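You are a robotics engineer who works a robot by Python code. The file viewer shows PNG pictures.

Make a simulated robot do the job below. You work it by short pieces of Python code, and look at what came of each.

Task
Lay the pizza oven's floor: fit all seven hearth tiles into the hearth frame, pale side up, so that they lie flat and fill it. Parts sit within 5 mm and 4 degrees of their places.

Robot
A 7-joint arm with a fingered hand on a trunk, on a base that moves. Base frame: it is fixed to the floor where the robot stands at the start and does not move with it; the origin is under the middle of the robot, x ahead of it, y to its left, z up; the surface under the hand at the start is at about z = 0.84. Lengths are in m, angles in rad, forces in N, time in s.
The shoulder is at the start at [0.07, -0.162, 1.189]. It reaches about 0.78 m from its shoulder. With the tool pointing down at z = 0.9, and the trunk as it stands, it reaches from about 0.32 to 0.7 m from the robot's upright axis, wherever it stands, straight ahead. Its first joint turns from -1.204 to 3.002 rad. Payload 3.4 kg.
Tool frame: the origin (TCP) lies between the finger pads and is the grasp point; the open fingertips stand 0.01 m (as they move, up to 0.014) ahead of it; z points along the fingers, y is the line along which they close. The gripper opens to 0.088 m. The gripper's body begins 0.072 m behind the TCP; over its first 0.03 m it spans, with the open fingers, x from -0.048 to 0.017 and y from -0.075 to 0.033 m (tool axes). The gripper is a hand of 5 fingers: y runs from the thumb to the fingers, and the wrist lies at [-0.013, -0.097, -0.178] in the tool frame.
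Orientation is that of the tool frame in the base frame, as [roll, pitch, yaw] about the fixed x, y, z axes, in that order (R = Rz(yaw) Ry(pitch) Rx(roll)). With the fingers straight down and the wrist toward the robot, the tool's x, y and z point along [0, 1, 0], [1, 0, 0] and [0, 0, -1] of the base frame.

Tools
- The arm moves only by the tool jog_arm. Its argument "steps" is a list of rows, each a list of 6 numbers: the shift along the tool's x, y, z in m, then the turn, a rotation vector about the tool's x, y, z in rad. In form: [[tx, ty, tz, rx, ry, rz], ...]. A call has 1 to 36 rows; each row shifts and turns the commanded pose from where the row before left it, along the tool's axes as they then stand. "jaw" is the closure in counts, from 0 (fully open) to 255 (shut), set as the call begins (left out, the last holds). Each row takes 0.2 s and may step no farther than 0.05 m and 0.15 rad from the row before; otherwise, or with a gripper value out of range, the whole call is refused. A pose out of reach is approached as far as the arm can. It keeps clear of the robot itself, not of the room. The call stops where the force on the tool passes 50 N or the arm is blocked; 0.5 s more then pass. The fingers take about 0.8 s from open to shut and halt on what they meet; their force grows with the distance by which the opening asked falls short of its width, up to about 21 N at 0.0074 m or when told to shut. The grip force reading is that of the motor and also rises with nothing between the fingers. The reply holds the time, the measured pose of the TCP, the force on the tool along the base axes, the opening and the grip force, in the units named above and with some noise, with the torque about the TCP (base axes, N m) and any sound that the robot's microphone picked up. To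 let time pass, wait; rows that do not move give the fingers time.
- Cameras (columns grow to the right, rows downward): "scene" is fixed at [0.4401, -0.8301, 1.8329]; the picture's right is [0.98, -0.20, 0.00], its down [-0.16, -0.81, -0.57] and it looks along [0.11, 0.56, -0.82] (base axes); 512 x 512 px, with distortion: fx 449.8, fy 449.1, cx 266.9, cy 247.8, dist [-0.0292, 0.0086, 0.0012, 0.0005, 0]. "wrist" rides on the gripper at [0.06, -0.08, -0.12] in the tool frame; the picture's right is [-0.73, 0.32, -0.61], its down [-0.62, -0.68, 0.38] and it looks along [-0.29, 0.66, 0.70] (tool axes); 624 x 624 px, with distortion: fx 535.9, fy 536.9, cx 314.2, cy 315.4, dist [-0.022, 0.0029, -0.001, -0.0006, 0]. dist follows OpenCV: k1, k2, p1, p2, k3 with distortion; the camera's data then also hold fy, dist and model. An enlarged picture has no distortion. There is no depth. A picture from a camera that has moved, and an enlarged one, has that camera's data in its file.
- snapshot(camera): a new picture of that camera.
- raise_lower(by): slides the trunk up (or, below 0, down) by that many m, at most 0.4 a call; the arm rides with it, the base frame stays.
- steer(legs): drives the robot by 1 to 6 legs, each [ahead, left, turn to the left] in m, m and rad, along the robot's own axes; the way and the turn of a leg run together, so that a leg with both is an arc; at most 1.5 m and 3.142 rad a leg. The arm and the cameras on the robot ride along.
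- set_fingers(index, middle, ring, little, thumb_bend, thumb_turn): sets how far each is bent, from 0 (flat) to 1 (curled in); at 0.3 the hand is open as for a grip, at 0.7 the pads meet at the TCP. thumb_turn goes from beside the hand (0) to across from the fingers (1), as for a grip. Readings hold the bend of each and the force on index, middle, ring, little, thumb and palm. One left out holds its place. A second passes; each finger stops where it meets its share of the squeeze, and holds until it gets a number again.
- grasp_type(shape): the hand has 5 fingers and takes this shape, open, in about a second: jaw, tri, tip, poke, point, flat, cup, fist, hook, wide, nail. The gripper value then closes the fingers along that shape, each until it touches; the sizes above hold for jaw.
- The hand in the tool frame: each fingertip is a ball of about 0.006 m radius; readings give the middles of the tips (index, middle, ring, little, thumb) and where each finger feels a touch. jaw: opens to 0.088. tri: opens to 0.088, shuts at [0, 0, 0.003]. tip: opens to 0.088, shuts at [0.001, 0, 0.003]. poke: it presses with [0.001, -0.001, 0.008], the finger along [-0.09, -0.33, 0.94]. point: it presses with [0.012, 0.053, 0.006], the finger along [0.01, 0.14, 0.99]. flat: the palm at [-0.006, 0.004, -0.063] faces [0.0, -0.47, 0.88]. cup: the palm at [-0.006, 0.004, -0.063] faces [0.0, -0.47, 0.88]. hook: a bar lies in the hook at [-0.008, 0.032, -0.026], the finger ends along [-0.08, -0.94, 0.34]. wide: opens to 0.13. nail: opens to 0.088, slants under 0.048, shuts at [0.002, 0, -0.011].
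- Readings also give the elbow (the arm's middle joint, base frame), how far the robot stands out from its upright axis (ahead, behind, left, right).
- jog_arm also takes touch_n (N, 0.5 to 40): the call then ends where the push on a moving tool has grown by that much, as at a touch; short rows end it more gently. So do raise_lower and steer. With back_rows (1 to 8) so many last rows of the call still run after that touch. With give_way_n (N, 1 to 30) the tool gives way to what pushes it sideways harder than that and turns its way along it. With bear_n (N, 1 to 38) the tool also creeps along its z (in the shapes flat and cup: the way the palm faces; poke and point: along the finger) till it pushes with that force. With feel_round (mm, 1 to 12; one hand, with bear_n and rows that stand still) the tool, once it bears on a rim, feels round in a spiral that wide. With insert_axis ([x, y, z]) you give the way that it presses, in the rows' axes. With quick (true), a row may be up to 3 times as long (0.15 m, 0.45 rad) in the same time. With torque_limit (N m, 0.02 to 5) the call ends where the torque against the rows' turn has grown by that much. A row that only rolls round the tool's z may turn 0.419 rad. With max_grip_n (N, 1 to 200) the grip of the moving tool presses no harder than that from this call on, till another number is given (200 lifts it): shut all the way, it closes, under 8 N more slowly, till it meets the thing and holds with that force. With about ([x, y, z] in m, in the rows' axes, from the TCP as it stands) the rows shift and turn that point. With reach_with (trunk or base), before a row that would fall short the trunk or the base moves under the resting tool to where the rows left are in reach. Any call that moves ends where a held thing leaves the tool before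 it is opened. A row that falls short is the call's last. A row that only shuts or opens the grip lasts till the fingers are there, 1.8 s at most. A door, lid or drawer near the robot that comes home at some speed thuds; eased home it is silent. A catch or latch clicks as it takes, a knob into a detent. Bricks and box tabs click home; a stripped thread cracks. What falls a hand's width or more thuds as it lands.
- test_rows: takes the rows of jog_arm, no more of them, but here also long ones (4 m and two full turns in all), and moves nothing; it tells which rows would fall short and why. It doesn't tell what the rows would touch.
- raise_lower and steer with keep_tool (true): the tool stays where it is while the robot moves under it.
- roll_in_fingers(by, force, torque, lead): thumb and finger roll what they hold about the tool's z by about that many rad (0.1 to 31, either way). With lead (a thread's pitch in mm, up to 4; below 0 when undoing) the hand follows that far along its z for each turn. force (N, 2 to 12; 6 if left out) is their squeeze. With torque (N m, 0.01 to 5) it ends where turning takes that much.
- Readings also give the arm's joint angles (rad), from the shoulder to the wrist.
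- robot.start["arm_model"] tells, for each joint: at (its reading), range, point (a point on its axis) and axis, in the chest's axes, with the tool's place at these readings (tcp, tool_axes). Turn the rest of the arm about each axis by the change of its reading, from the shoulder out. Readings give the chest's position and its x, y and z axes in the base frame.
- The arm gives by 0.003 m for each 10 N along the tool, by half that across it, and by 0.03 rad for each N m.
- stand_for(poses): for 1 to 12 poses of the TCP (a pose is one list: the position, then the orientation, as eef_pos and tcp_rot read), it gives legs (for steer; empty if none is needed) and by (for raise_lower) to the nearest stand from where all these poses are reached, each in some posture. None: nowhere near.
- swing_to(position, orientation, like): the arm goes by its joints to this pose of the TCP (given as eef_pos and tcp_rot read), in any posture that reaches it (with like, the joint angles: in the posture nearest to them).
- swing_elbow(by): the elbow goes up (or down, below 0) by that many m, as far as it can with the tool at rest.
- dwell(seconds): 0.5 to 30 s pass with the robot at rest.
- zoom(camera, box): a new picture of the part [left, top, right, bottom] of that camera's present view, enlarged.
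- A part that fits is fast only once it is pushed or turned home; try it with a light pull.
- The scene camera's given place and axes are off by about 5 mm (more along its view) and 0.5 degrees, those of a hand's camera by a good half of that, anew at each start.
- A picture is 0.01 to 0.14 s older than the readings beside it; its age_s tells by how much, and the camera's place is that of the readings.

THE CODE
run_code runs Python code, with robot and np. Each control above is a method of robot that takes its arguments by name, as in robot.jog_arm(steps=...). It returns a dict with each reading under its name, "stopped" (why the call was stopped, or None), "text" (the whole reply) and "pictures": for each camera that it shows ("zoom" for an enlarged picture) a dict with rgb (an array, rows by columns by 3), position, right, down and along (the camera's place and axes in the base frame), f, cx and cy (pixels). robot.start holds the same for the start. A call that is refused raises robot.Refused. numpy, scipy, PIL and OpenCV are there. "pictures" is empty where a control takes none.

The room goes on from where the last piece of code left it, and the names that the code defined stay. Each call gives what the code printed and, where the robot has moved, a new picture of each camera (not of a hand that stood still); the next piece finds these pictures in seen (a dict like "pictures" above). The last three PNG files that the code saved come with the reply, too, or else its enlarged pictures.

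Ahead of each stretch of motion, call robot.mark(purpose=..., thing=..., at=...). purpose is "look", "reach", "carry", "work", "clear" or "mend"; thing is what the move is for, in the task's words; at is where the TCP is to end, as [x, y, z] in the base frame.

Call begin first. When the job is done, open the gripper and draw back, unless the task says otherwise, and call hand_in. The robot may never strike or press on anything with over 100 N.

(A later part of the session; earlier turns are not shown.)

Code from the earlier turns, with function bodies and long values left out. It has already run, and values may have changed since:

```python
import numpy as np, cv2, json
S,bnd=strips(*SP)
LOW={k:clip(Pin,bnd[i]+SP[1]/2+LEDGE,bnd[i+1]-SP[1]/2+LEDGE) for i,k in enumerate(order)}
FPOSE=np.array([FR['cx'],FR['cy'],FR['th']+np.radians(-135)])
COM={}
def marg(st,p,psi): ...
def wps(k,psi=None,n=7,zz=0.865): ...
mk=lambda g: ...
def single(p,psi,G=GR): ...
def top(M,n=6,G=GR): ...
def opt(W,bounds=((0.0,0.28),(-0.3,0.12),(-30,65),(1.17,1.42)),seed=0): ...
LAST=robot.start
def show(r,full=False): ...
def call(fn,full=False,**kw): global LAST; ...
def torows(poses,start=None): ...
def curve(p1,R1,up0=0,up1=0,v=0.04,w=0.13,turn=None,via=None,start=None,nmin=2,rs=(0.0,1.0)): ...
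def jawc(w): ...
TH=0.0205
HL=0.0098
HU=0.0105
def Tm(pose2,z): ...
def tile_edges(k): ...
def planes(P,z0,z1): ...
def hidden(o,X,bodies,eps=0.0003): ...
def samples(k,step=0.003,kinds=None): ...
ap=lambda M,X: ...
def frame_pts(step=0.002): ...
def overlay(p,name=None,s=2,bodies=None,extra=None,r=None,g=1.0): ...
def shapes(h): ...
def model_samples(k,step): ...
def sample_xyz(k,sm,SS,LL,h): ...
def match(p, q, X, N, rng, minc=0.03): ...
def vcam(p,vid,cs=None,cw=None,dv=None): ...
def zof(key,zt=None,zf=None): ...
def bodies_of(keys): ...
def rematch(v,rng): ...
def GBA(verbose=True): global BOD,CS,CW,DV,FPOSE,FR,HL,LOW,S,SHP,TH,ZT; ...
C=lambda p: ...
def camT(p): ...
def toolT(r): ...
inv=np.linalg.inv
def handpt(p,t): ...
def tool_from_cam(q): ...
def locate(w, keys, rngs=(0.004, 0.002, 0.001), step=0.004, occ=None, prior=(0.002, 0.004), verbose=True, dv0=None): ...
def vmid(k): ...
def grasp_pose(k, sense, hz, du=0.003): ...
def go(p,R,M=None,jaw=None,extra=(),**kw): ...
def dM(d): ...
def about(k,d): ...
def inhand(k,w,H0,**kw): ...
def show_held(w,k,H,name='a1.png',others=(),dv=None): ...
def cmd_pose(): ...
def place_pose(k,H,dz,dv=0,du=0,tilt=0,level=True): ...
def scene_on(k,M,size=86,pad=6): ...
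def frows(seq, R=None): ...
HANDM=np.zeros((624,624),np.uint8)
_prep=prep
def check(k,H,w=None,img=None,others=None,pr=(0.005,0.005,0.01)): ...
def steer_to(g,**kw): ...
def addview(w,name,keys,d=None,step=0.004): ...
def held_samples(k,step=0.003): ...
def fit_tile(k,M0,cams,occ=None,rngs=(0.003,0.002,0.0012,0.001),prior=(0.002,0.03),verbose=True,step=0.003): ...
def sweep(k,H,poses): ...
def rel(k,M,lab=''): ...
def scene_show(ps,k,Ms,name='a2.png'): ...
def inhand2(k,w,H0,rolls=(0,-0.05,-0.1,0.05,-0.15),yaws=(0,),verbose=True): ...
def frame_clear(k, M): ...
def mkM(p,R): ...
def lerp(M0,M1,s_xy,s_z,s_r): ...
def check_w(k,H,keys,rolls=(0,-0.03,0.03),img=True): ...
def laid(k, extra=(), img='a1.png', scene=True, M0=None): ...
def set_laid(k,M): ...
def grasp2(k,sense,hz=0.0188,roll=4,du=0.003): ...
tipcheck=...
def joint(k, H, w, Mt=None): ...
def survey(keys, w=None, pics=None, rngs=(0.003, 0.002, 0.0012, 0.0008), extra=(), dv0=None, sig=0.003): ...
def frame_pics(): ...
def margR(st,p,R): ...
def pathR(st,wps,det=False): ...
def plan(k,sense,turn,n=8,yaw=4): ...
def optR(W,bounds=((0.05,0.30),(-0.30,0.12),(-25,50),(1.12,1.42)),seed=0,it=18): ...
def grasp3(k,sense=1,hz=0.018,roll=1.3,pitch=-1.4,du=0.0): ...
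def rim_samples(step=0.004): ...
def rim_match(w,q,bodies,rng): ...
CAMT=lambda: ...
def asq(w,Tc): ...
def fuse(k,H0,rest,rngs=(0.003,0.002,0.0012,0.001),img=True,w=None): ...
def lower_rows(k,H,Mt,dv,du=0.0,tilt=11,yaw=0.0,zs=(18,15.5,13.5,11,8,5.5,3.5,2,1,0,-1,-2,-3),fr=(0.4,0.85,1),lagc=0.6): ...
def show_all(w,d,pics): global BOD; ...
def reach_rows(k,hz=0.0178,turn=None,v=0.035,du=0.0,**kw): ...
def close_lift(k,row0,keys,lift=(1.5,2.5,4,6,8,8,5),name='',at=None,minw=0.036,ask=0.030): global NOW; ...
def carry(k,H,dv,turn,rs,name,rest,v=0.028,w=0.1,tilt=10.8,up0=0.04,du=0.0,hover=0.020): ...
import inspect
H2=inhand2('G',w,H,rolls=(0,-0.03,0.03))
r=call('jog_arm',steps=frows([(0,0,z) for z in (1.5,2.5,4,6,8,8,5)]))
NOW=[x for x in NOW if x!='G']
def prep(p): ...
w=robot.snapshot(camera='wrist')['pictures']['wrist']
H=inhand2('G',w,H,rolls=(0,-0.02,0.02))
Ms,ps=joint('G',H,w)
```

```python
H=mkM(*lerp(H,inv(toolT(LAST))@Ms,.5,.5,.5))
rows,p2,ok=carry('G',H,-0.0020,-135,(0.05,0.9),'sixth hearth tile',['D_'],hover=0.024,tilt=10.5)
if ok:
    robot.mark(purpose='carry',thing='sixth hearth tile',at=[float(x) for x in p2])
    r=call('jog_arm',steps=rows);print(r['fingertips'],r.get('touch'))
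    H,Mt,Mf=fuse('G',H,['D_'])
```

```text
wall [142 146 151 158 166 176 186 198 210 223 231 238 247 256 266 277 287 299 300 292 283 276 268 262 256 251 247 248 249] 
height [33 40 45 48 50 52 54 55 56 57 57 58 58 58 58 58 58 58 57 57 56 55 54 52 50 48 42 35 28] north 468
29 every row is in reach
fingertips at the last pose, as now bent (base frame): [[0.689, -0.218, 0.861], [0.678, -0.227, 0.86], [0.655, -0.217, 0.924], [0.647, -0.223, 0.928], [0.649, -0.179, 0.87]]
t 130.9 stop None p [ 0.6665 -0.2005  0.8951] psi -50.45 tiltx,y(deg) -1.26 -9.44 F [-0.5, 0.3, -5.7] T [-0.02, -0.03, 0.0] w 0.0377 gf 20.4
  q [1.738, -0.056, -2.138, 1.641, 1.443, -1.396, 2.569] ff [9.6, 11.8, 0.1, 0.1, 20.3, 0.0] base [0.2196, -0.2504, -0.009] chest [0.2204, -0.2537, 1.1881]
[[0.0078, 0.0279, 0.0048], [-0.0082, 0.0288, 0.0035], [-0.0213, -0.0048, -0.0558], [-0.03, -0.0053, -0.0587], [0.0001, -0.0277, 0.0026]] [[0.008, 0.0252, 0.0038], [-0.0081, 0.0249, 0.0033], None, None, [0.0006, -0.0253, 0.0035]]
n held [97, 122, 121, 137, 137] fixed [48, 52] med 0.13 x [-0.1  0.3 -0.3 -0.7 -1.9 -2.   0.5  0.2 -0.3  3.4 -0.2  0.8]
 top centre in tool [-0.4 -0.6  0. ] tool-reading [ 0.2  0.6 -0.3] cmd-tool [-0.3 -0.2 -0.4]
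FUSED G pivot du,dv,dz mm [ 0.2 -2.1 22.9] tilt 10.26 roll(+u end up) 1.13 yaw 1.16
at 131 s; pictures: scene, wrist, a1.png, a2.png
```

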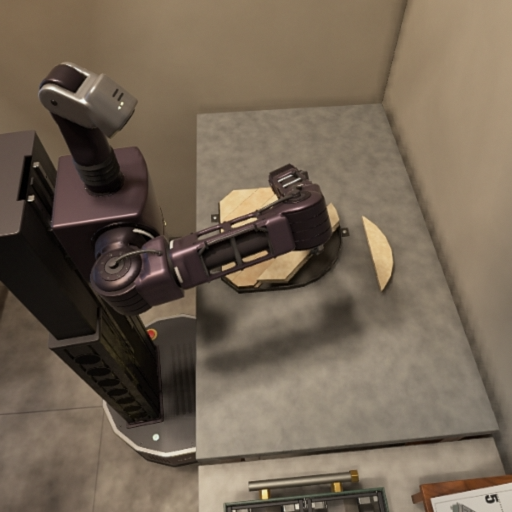

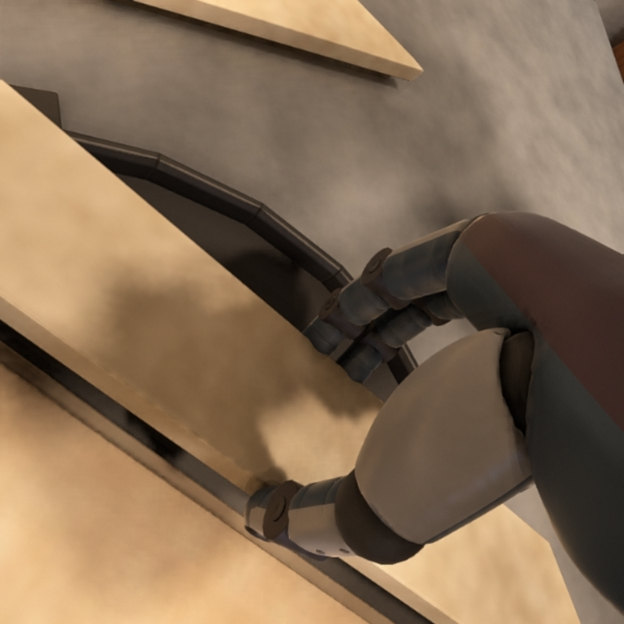

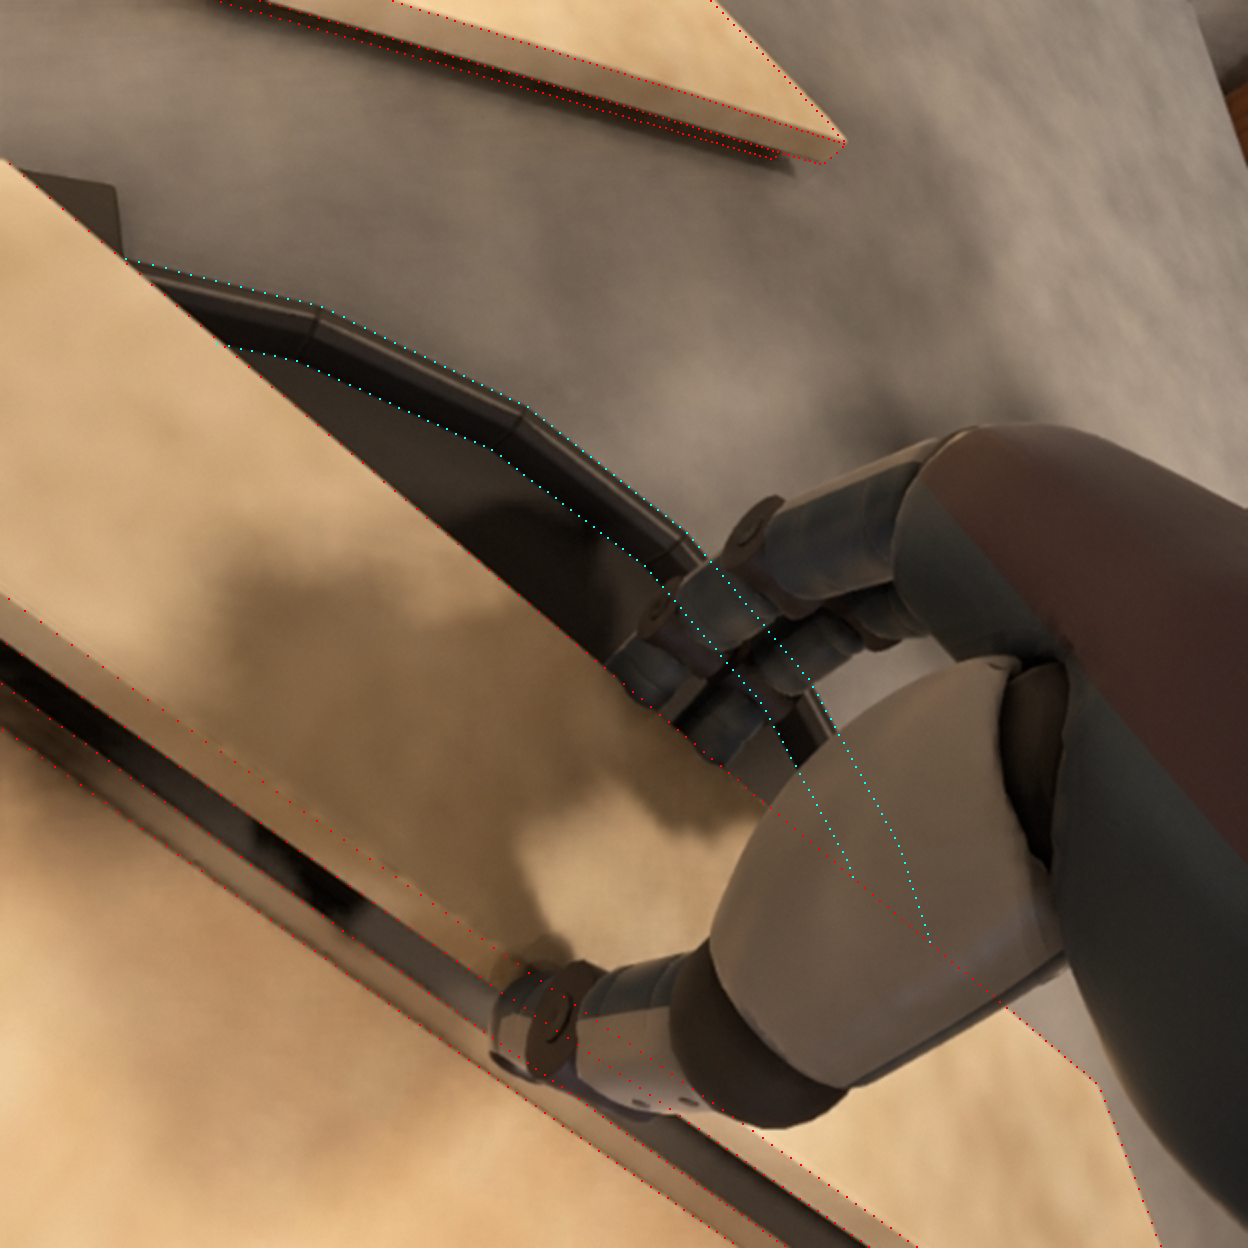

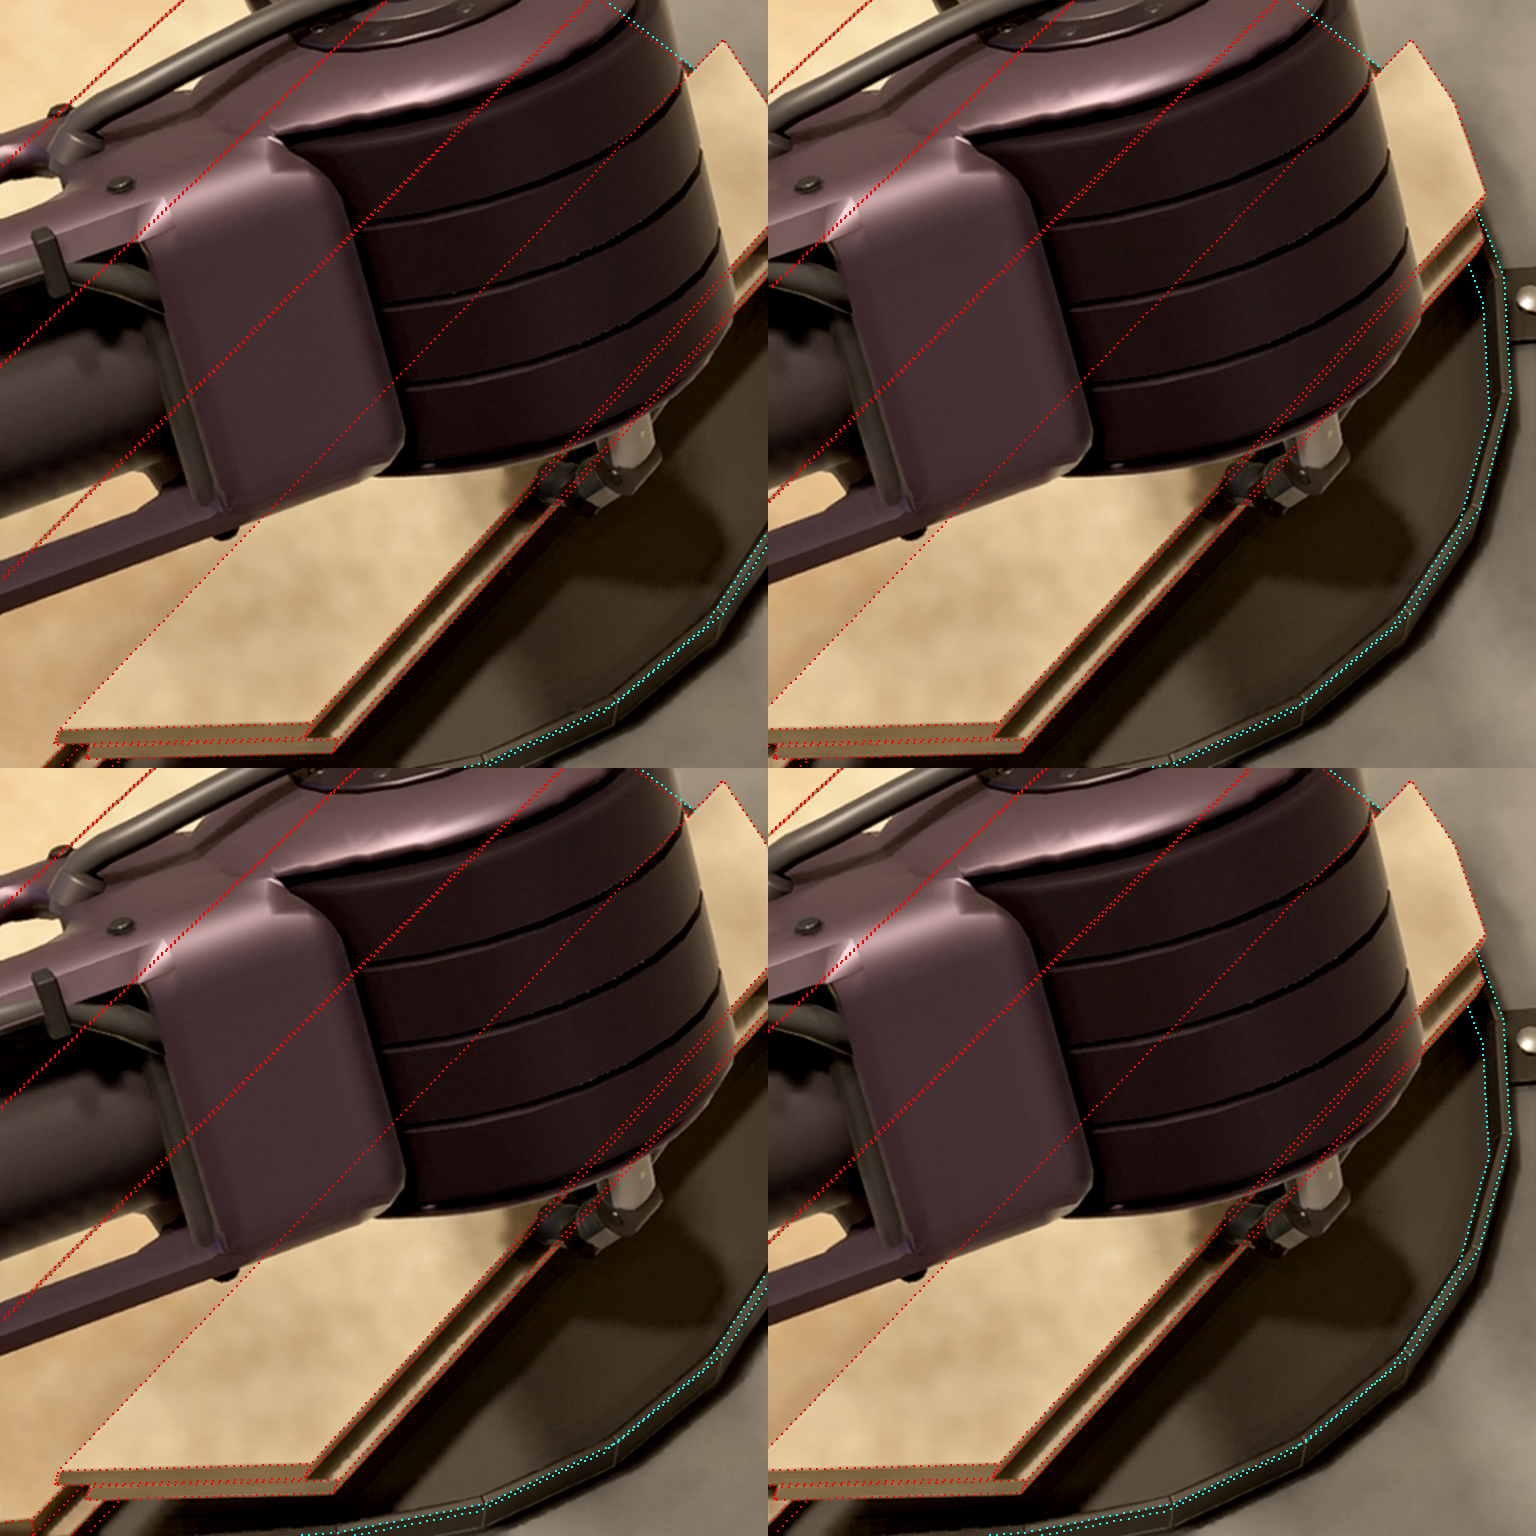

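```python
rows=lower_rows('G',H,Mt,-0.0024,du=-0.0005,tilt=10.1,yaw=0.75,zs=(20.5,18,15.5,13.5,11,8,5.5,3.5,2,1,0,-1,-2,-3))
print(robot.test_rows(steps=rows)['text'])
r=call('jog_arm',steps=rows,touch_n=3.5);print(r['fingertips'],r.get('touch'))
H,Mt,Mf=fuse('G',H,['D_'])
```

```text
shift [-0.5 -0.3 -0.1]
every row is in reach
fingertips at the last pose, as now bent (base frame): [[0.691, -0.216, 0.86], [0.678, -0.227, 0.86], [0.654, -0.217, 0.923], [0.646, -0.224, 0.927], [0.649, -0.179, 0.87]]
t 134.4 stop stopped in row 14: the force on the tool changed by as much as was asked; the commanded pose now lies on the row's line, as far along as the tool got p [ 0.6676 -0.2003  0.8708] psi -50.82 tiltx,y(deg) -0.40 -9.10 F [-0.1, 0.2, -4.2] T [-0.06, -0.03, -0.03] w 0.0377 gf 21.0
  q [1.665, -0.054, -2.147, 1.618, 1.367, -1.396, 2.606] ff [9.6, 12.0, 0.1, 0.1, 21.6, 0.0] base [0.2196, -0.2504, -0.009] chest [0.2203, -0.2526, 1.1903]
[[0.0071, 0.0271, 0.0022], [-0.0058, 0.0275, 0.0031], [-0.0213, -0.0048, -0.0558], [-0.03, -0.0053, -0.0587], [0.0001, -0.0277, 0.0026]] [[0.0067, 0.0241, 0.0028], [-0.0062, 0.0249, 0.0028], None, None, [-0.0002, -0.0249, 0.0031]]
n held [112, 129, 130, 143, 147] fixed [56, 36] med 0.11 x [-0.6 -0.2 -1.2 -0.9 -1.7 -1.2  0.4  0.1 -0.1 -1.2 -0.8 -0.4]
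 top centre in tool [-0.2 -1.1 -0.2] tool-reading [1.2 0.8 1.1] cmd-tool [-0.4 -1.1 -1.7]
FUSED G pivot du,dv,dz mm [-0.2 -1.4  0.8] tilt 9.27 roll(+u end up) 0.09 yaw 0.61
at 134 s; pictures: scene, wrist, a1.png, a2.png
```

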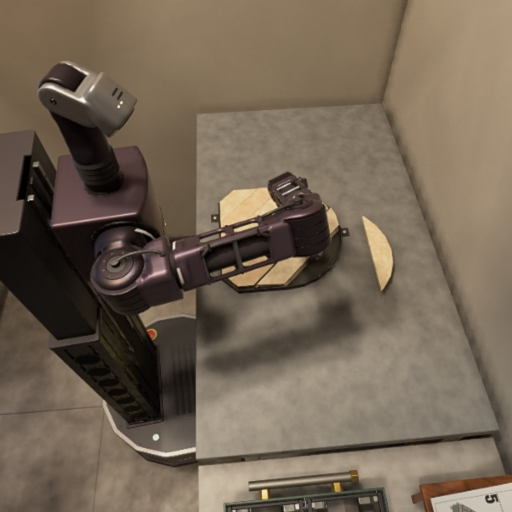

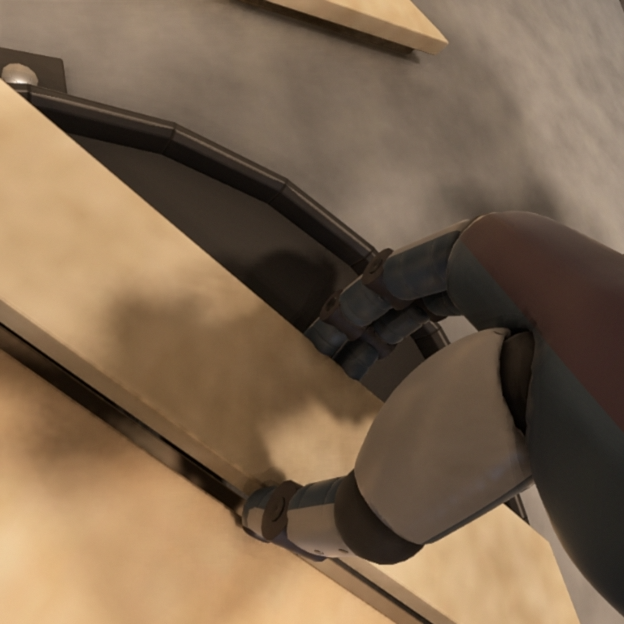

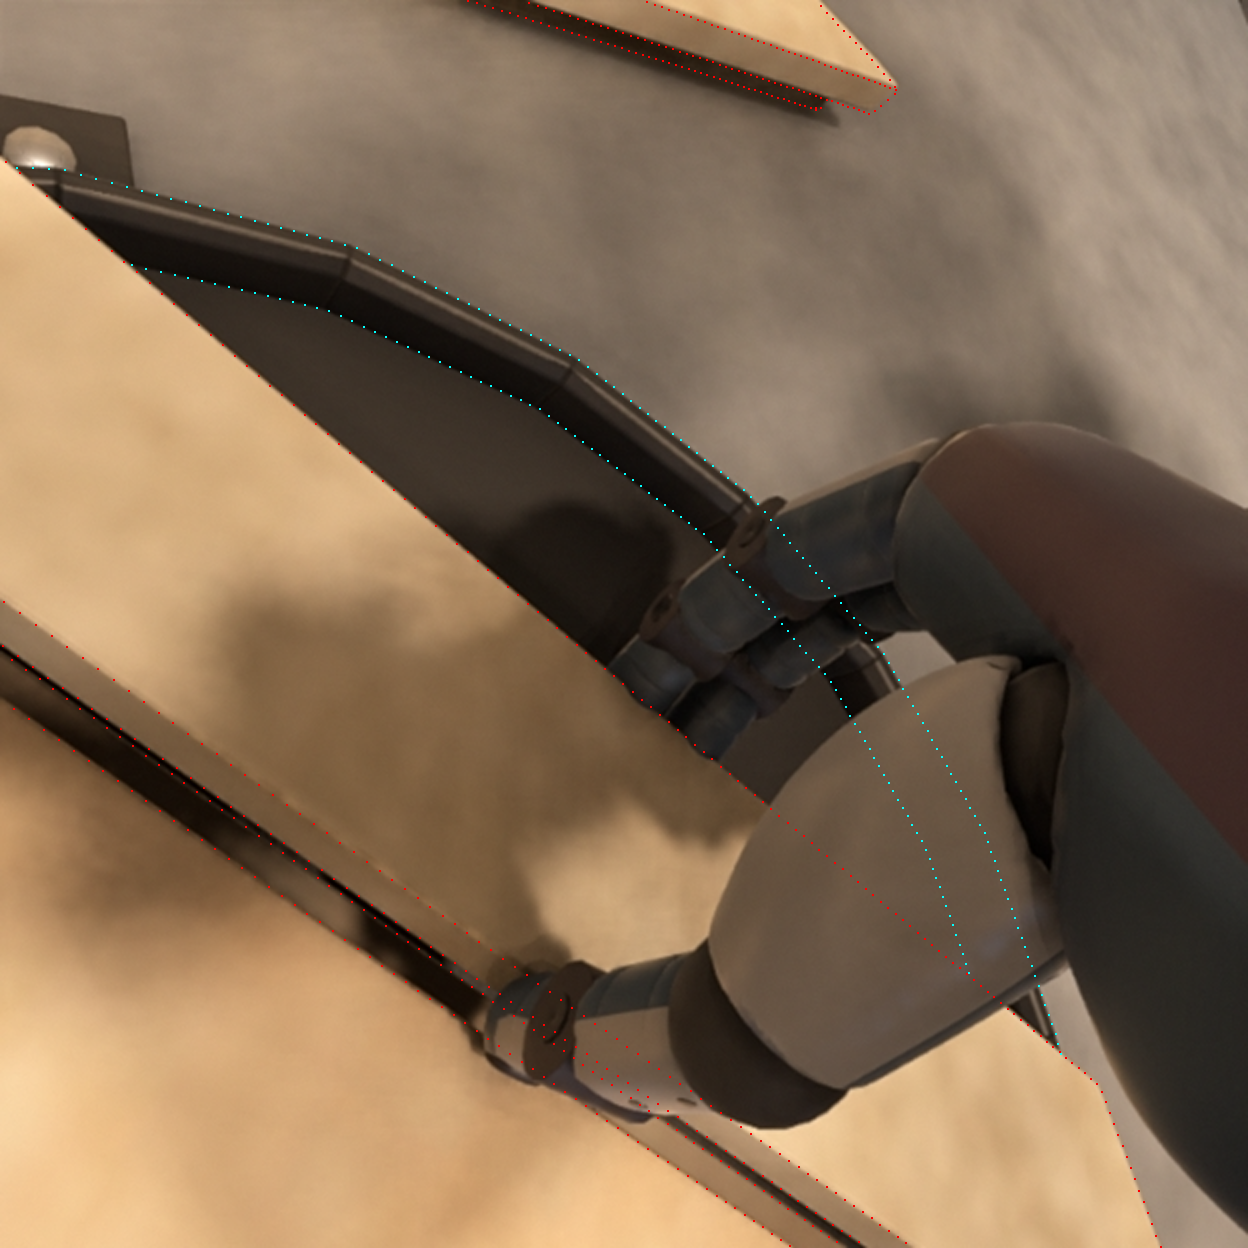

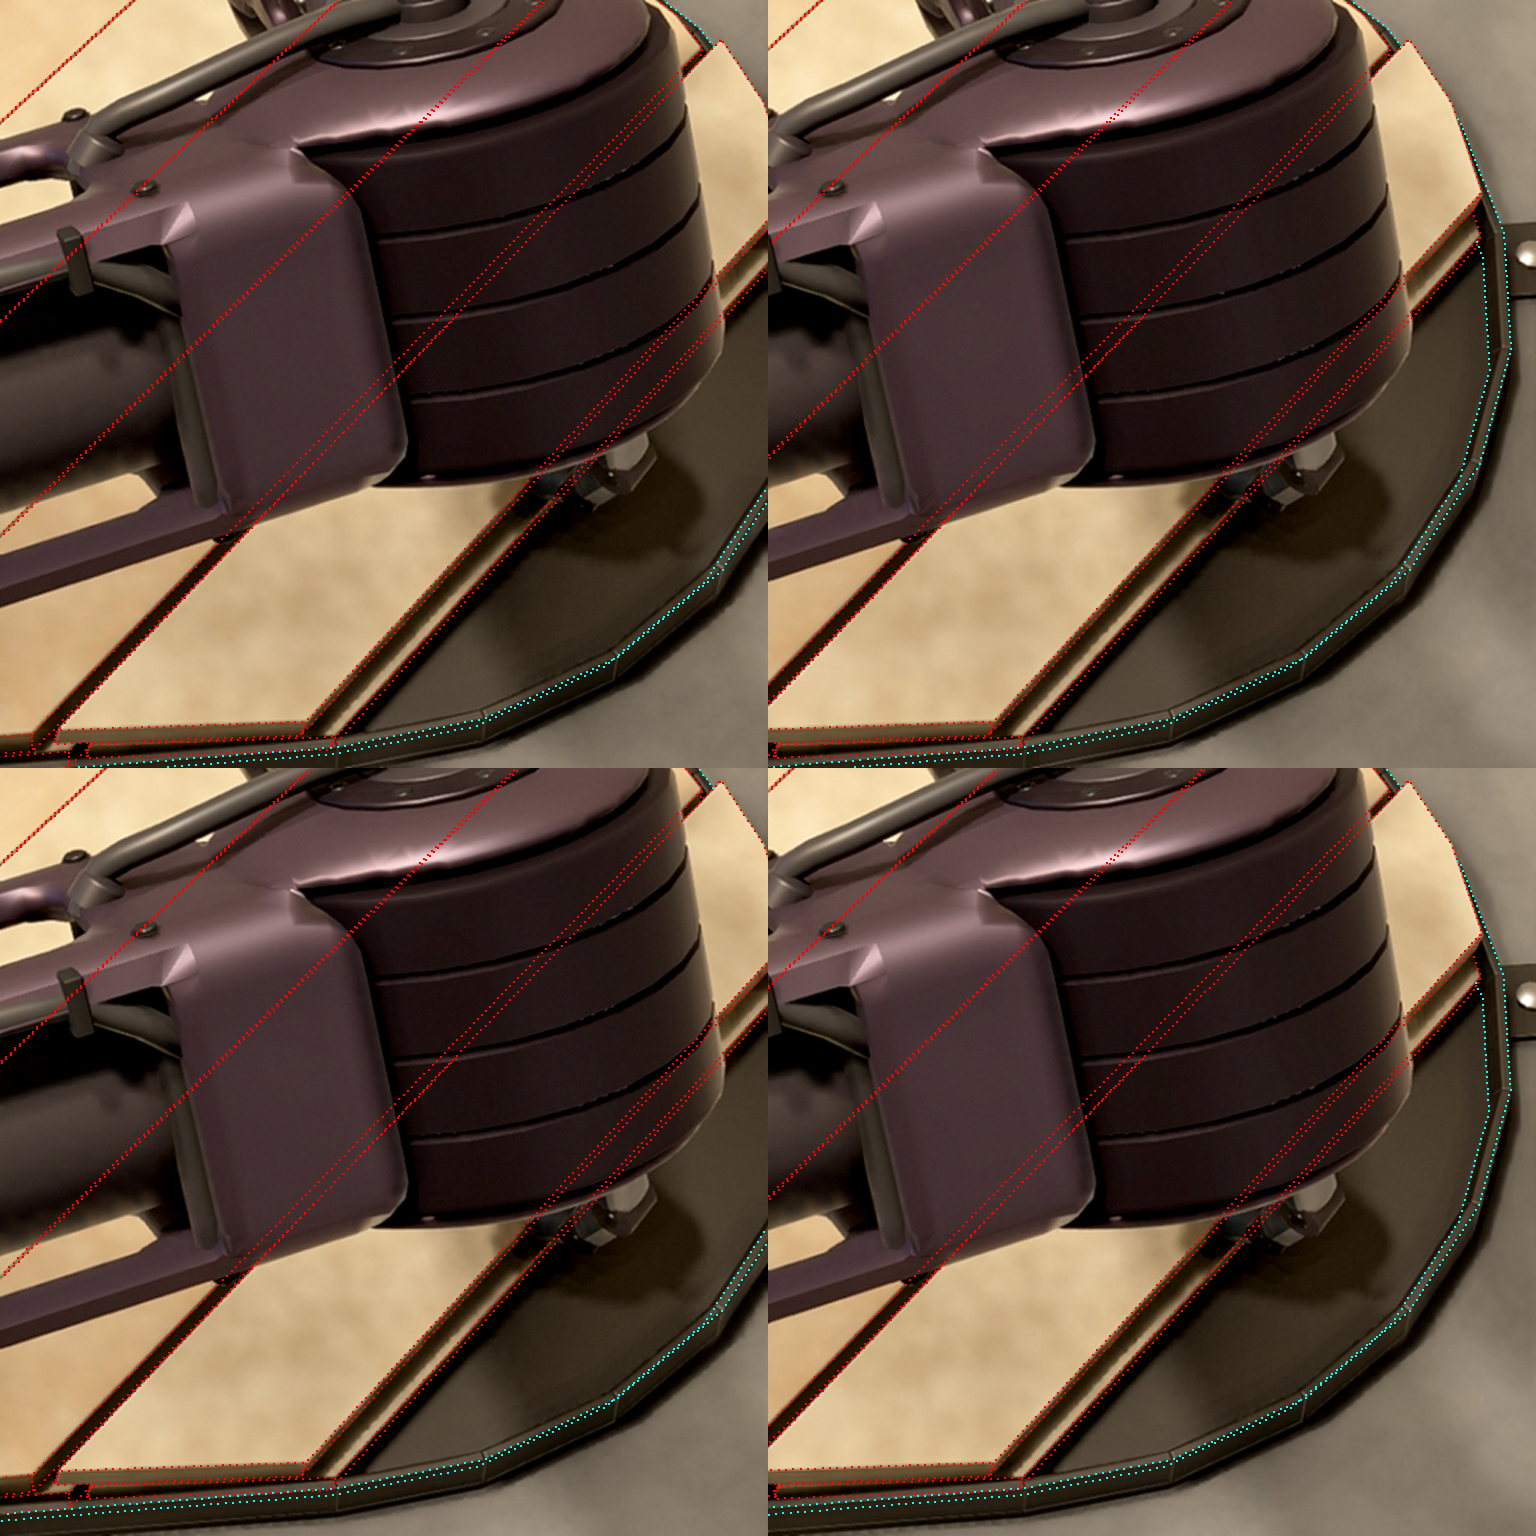

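```python
r=call('jog_arm',steps=frows([(0,-0.8,0.2,0,0,-0.25),(0,-0.8,0.2,0,0,-0.25)]),touch_n=5);print(r['fingertips'],r.get('touch'))
H,Mt,Mf=fuse('G',H,['D_'],img=False)
Rm=inv(Tm(FPOSE,FR['zf']))@Mf;c=np.r_[COM['G'][0],LOW['G'][:,1].max(),0];dd=ap(Rm,c)-c;yw=np.arctan2(Rm[1,0],Rm[0,0])
ends=[(dd[1]+u*(yw-np.radians(0.17)))*1000+3.3+1.2 for u in(-0.15,0.165)];print('joint to D at the ends, mm',np.round(ends,1))
if min(ends)>0.6:
    robot.mark(purpose='clear',thing='sixth hearth tile',at=[float(x) for x in LAST['eef_pos']])
    r=call('jog_arm',steps=[[0]*6],jaw=jawc(0.057))
    set_laid('G',Tm(FPOSE,FR['zf'])@dM(np.array([dd[0],dd[1]+0.0005,0,0,0,yw])))
    w=robot.snapshot(camera='wrist')['pictures']['wrist'];pics=frame_pics();d=survey(['G_'],w,pics,extra=['D_']);show_all(w,d,pics)
```

```text
t 135.0 stop None p [ 0.6664 -0.2008  0.872 ] psi -51.14 tiltx,y(deg) -0.29 -9.11 F [-0.3, -0.5, -4.5] T [0.01, -0.01, 0.02] w 0.038 gf 21.2
  q [1.665, -0.058, -2.145, 1.616, 1.372, -1.401, 2.613] ff [9.8, 11.9, 0.0, 0.2, 20.7, 0.0] base [0.2196, -0.2504, -0.009] chest [0.2205, -0.2529, 1.1903]
[[0.0071, 0.0271, 0.0022], [-0.0058, 0.0267, 0.004], [-0.0213, -0.0048, -0.0558], [-0.03, -0.0053, -0.0587], [-0.0002, -0.028, 0.0021]] [[0.0072, 0.0234, 0.003], [-0.0061, 0.0237, 0.003], None, None, [0.0004, -0.0252, 0.0018]]
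n held [110, 121, 122, 142, 143] fixed [55, 34] med 0.1 x [-0.4 -0.  -0.1 -0.2 -2.1 -2.2  0.1 -0.   0.  -2.9 -0.6  0.1]
 top centre in tool [ 0.1 -0.9 -0.2] tool-reading [0.3 0.3 0.3] cmd-tool [-1.1 -1.5 -1.4]
FUSED G pivot du,dv,dz mm [-0.  -2.2  0.9] tilt 9.63 roll(+u end up) 0.10 yaw 0.26
joint to D at the ends, mm [2.  2.5]
t 136.3 stop None p [ 0.6662 -0.2007  0.871 ] psi -51.26 tiltx,y(deg) -0.29 -9.27 F [-0.2, 0.0, 0.4] T [0.02, 0.03, -0.02] w 0.0577 gf 0.1
  q [1.663, -0.058, -2.143, 1.616, 1.372, -1.401, 2.613] ff [0.0, 0.0, 0.0, 0.1, 0.0, 0.1] base [0.2196, -0.2504, -0.009] chest [0.2199, -0.2529, 1.1904]
dv [ 0.9  0.3  0.7  0.1  1.7 -1.7] med 0.18 {'G_': 340, 'D_': 99}
laid G pivot du,dv,dz mm [-0.5 -2.2  0. ] tilt -0.00 roll(+u end up) 0.00 yaw 0.10
at 136 s; pictures: scene, wrist, a1.png, a2.png
```

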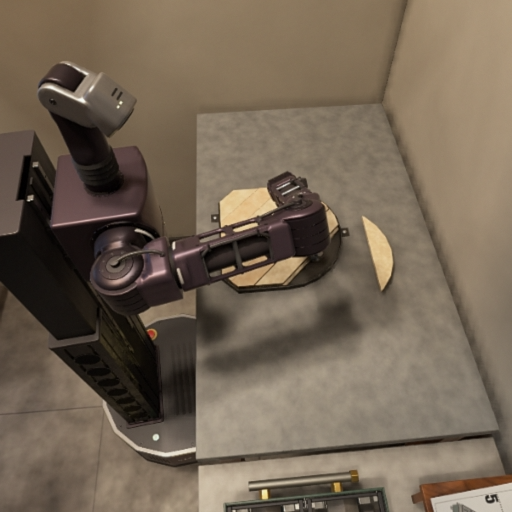

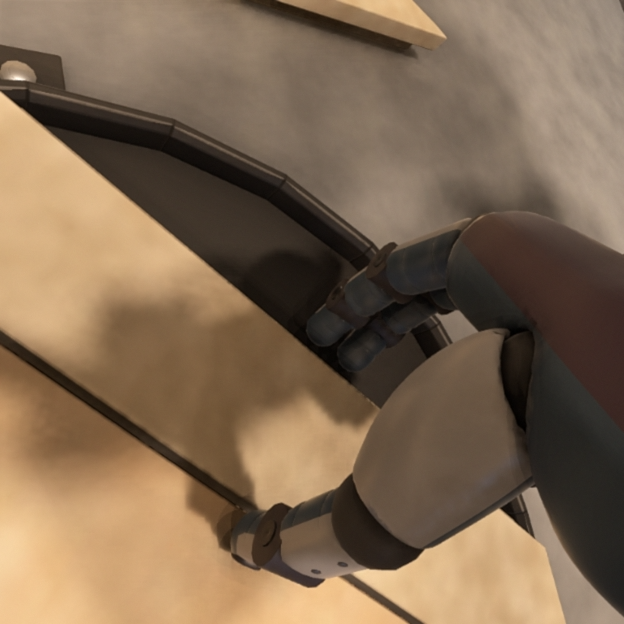

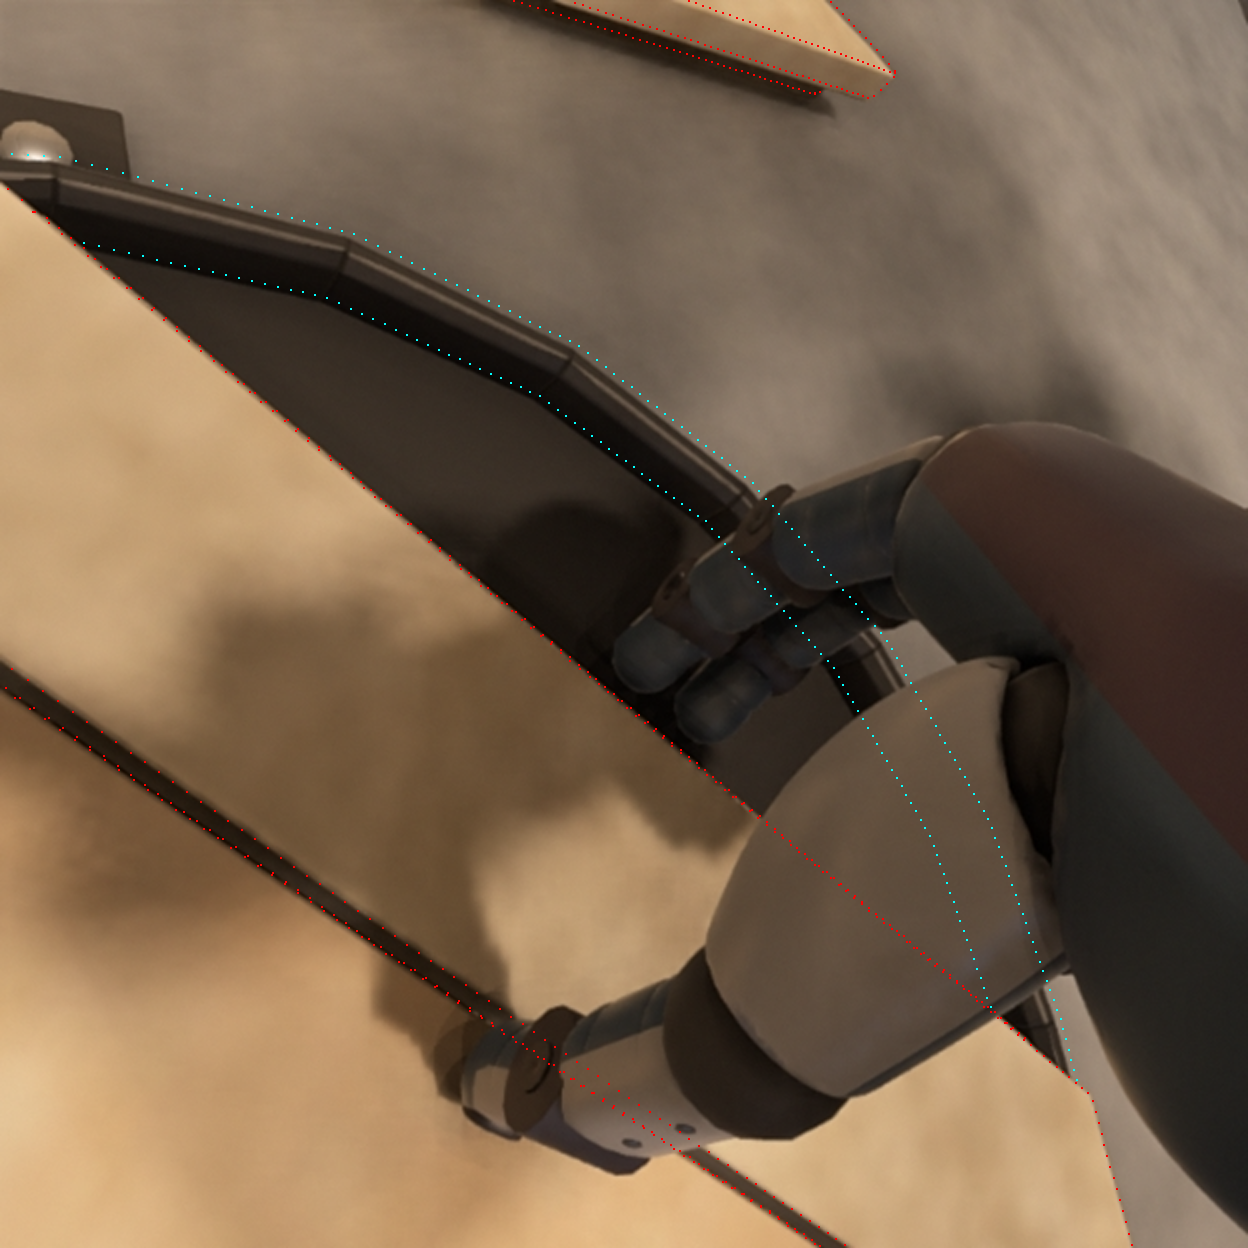

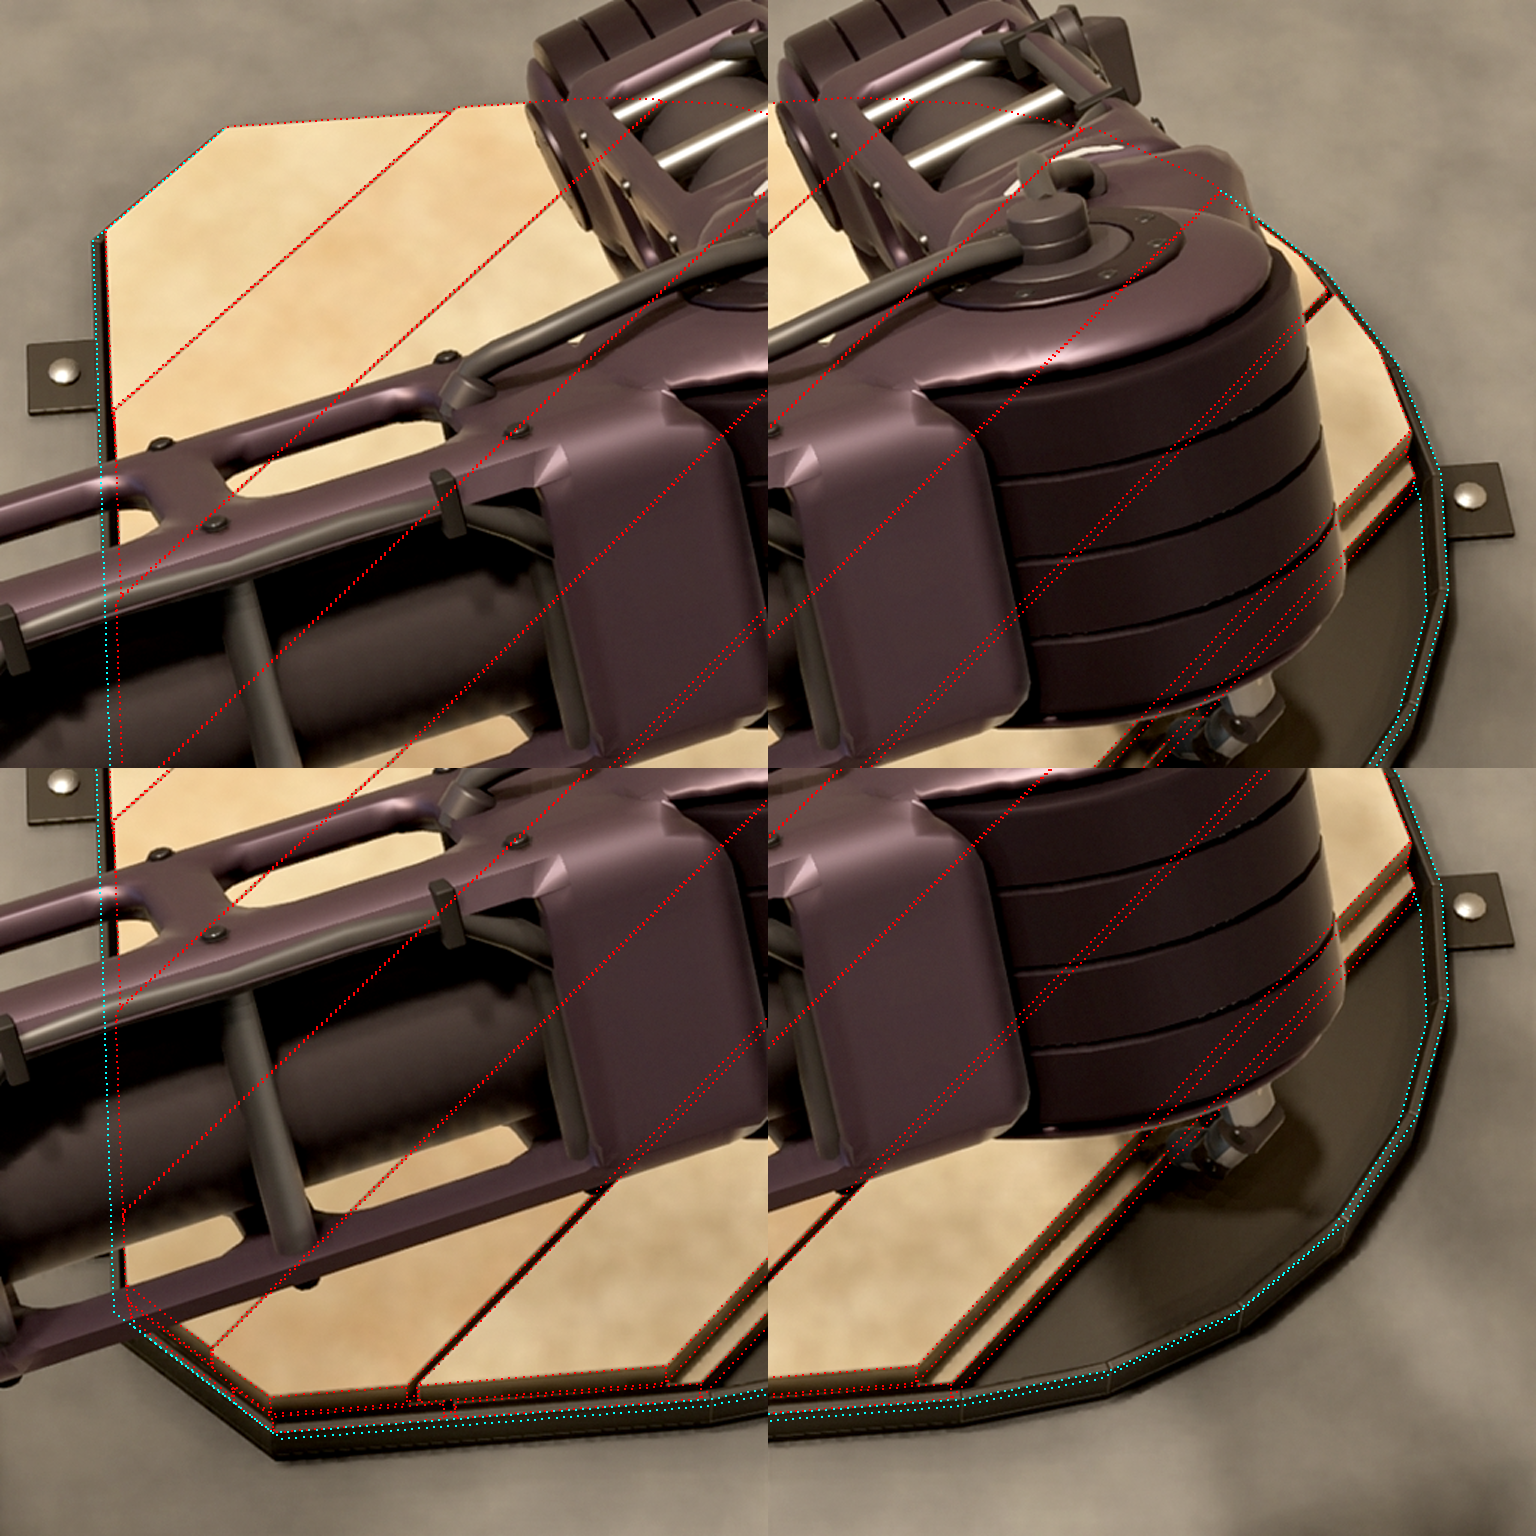

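```python
print(np.round(S['C']*1000,1),np.round(LOW['C']*1000,1),COM['C'],vmid('C'),HU,HL,TH);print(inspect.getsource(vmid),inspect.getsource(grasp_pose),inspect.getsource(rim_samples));print({k:(np.round(v,4) if np.ndim(v)<2 else np.round(np.array(v)*1000,1).tolist()) for k,v in FR.items()})
p,R,ps_,rows=reach_rows('C',hz=0.0200,turn=np.radians(45))
print(p,len(rows),robot.test_rows(steps=rows)['text'])
print(np.round([np.r_[a,np.degrees(np.arctan2(b[1,1],b[0,1]))] for a,b in ps_],3))
```

```text
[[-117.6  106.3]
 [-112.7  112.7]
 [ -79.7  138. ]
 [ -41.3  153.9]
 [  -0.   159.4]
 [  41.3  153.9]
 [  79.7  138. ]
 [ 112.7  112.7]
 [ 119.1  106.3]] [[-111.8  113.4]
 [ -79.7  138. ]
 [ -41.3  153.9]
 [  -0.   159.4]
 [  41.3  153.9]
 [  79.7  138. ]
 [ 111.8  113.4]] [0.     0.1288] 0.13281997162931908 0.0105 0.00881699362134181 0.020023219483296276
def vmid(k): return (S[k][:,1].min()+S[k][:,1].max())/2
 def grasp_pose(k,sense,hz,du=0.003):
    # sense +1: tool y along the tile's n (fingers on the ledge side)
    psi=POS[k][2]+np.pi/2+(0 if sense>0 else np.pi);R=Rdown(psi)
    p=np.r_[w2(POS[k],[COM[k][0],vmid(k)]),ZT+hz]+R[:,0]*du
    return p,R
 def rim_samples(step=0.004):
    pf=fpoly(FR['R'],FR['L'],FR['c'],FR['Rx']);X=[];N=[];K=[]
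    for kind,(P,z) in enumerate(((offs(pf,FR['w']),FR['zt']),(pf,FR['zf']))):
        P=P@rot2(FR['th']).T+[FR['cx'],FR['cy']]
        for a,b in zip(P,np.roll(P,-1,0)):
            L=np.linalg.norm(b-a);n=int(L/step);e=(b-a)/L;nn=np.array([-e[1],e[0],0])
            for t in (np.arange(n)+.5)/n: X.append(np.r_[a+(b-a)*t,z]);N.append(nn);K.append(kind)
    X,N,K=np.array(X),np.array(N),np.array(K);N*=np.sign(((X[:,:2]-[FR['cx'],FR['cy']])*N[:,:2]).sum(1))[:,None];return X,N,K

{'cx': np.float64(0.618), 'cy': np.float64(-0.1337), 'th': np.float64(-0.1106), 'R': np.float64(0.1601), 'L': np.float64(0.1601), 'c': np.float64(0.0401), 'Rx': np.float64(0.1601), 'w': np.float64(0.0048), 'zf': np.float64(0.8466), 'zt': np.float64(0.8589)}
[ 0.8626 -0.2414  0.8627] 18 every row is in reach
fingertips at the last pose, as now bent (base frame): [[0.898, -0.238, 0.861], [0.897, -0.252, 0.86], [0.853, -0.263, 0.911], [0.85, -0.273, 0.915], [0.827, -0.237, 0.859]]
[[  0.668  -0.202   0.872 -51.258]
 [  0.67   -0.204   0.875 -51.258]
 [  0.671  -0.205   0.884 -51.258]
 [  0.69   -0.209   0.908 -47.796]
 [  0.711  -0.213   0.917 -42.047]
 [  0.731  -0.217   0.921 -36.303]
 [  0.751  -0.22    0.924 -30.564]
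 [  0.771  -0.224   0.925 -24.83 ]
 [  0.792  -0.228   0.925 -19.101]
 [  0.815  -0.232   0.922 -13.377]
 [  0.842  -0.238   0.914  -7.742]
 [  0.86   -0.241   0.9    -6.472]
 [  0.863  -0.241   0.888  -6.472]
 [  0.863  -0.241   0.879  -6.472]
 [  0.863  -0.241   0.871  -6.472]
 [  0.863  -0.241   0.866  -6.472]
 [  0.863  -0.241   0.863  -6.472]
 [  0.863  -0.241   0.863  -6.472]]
at 136 s; pictures: scene, wrist
```

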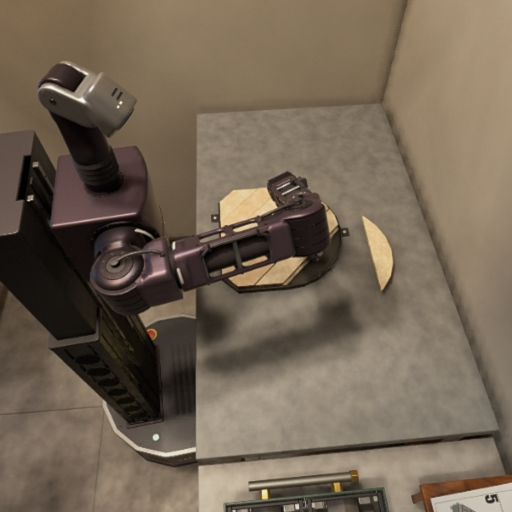

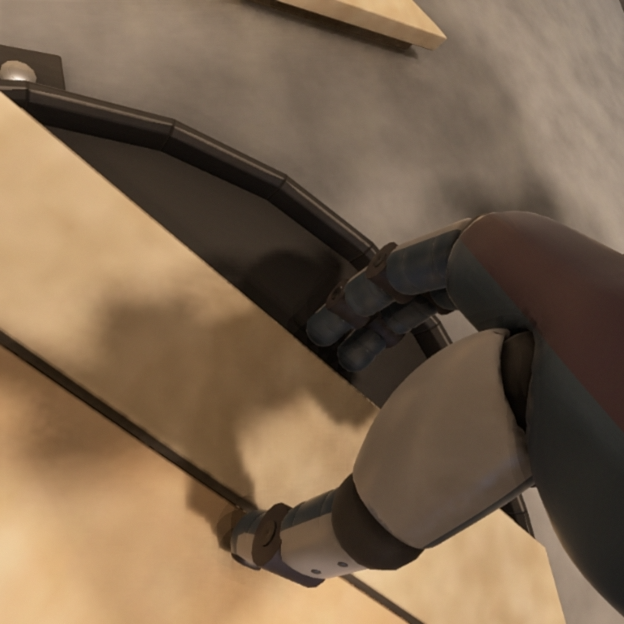

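```python
p,R,ps_,rows=reach_rows('C',hz=0.0198,turn=np.radians(45))
robot.mark(purpose='reach',thing='seventh hearth tile',at=[float(x) for x in p])
r=call('jog_arm',steps=rows,jaw=jawc(0.069));print(r['fingertips'],r['elbow'])
w,M,d=tipcheck('C',['C']);pics=frame_pics();show_all(w,d,pics)
```

```text
t 140.0 stop None p [ 0.8619 -0.2425  0.8629] psi -6.51 tiltx,y(deg) 1.55 1.69 F [-0.3, 0.5, -0.2] T [-0.01, -0.01, 0.0] w 0.0699 gf 0.1
  q [1.461, 0.089, -2.023, 1.038, 0.955, -0.878, 1.487] ff [0.0, 0.0, 0.0, 0.0, 0.0, 0.0] base [0.2196, -0.2504, -0.009] chest [0.2206, -0.2544, 1.1945]
[[0.0066, 0.0395, 0.0043], [-0.0071, 0.041, 0.0038], [-0.0209, -0.0063, -0.0475], [-0.0294, -0.0073, -0.0518], [0.0, -0.0411, 0.0032]] [0.5979, -0.4199, 1.1483]
locate dv [-0.4  1.3 -0.4 -0.8 -0.3 -0.5] n {'C': 45} med 0.03 sd [0.9 0.7 0.6 3.8 3.8 3.3] tool [ 0.8625 -0.2421  0.8633]
vision depth of tips mm [  2.4   2.3 -47.2 -51.3   3.9] top centre in tool [ 0.8 -0.   0.5] yaw 0.18
reading depth of tips mm [  2.8   2.6 -46.9 -50.9   4.3] top centre in tool [1.2 0.6 0.2] yaw 0.05
camera depth of tips mm [  1.9   1.7 -47.8 -51.8   3.4] top centre in tool [ 0.3 -1.4  1. ] yaw 0.18
at 140 s; pictures: scene, wrist, a1.png, a2.png
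```

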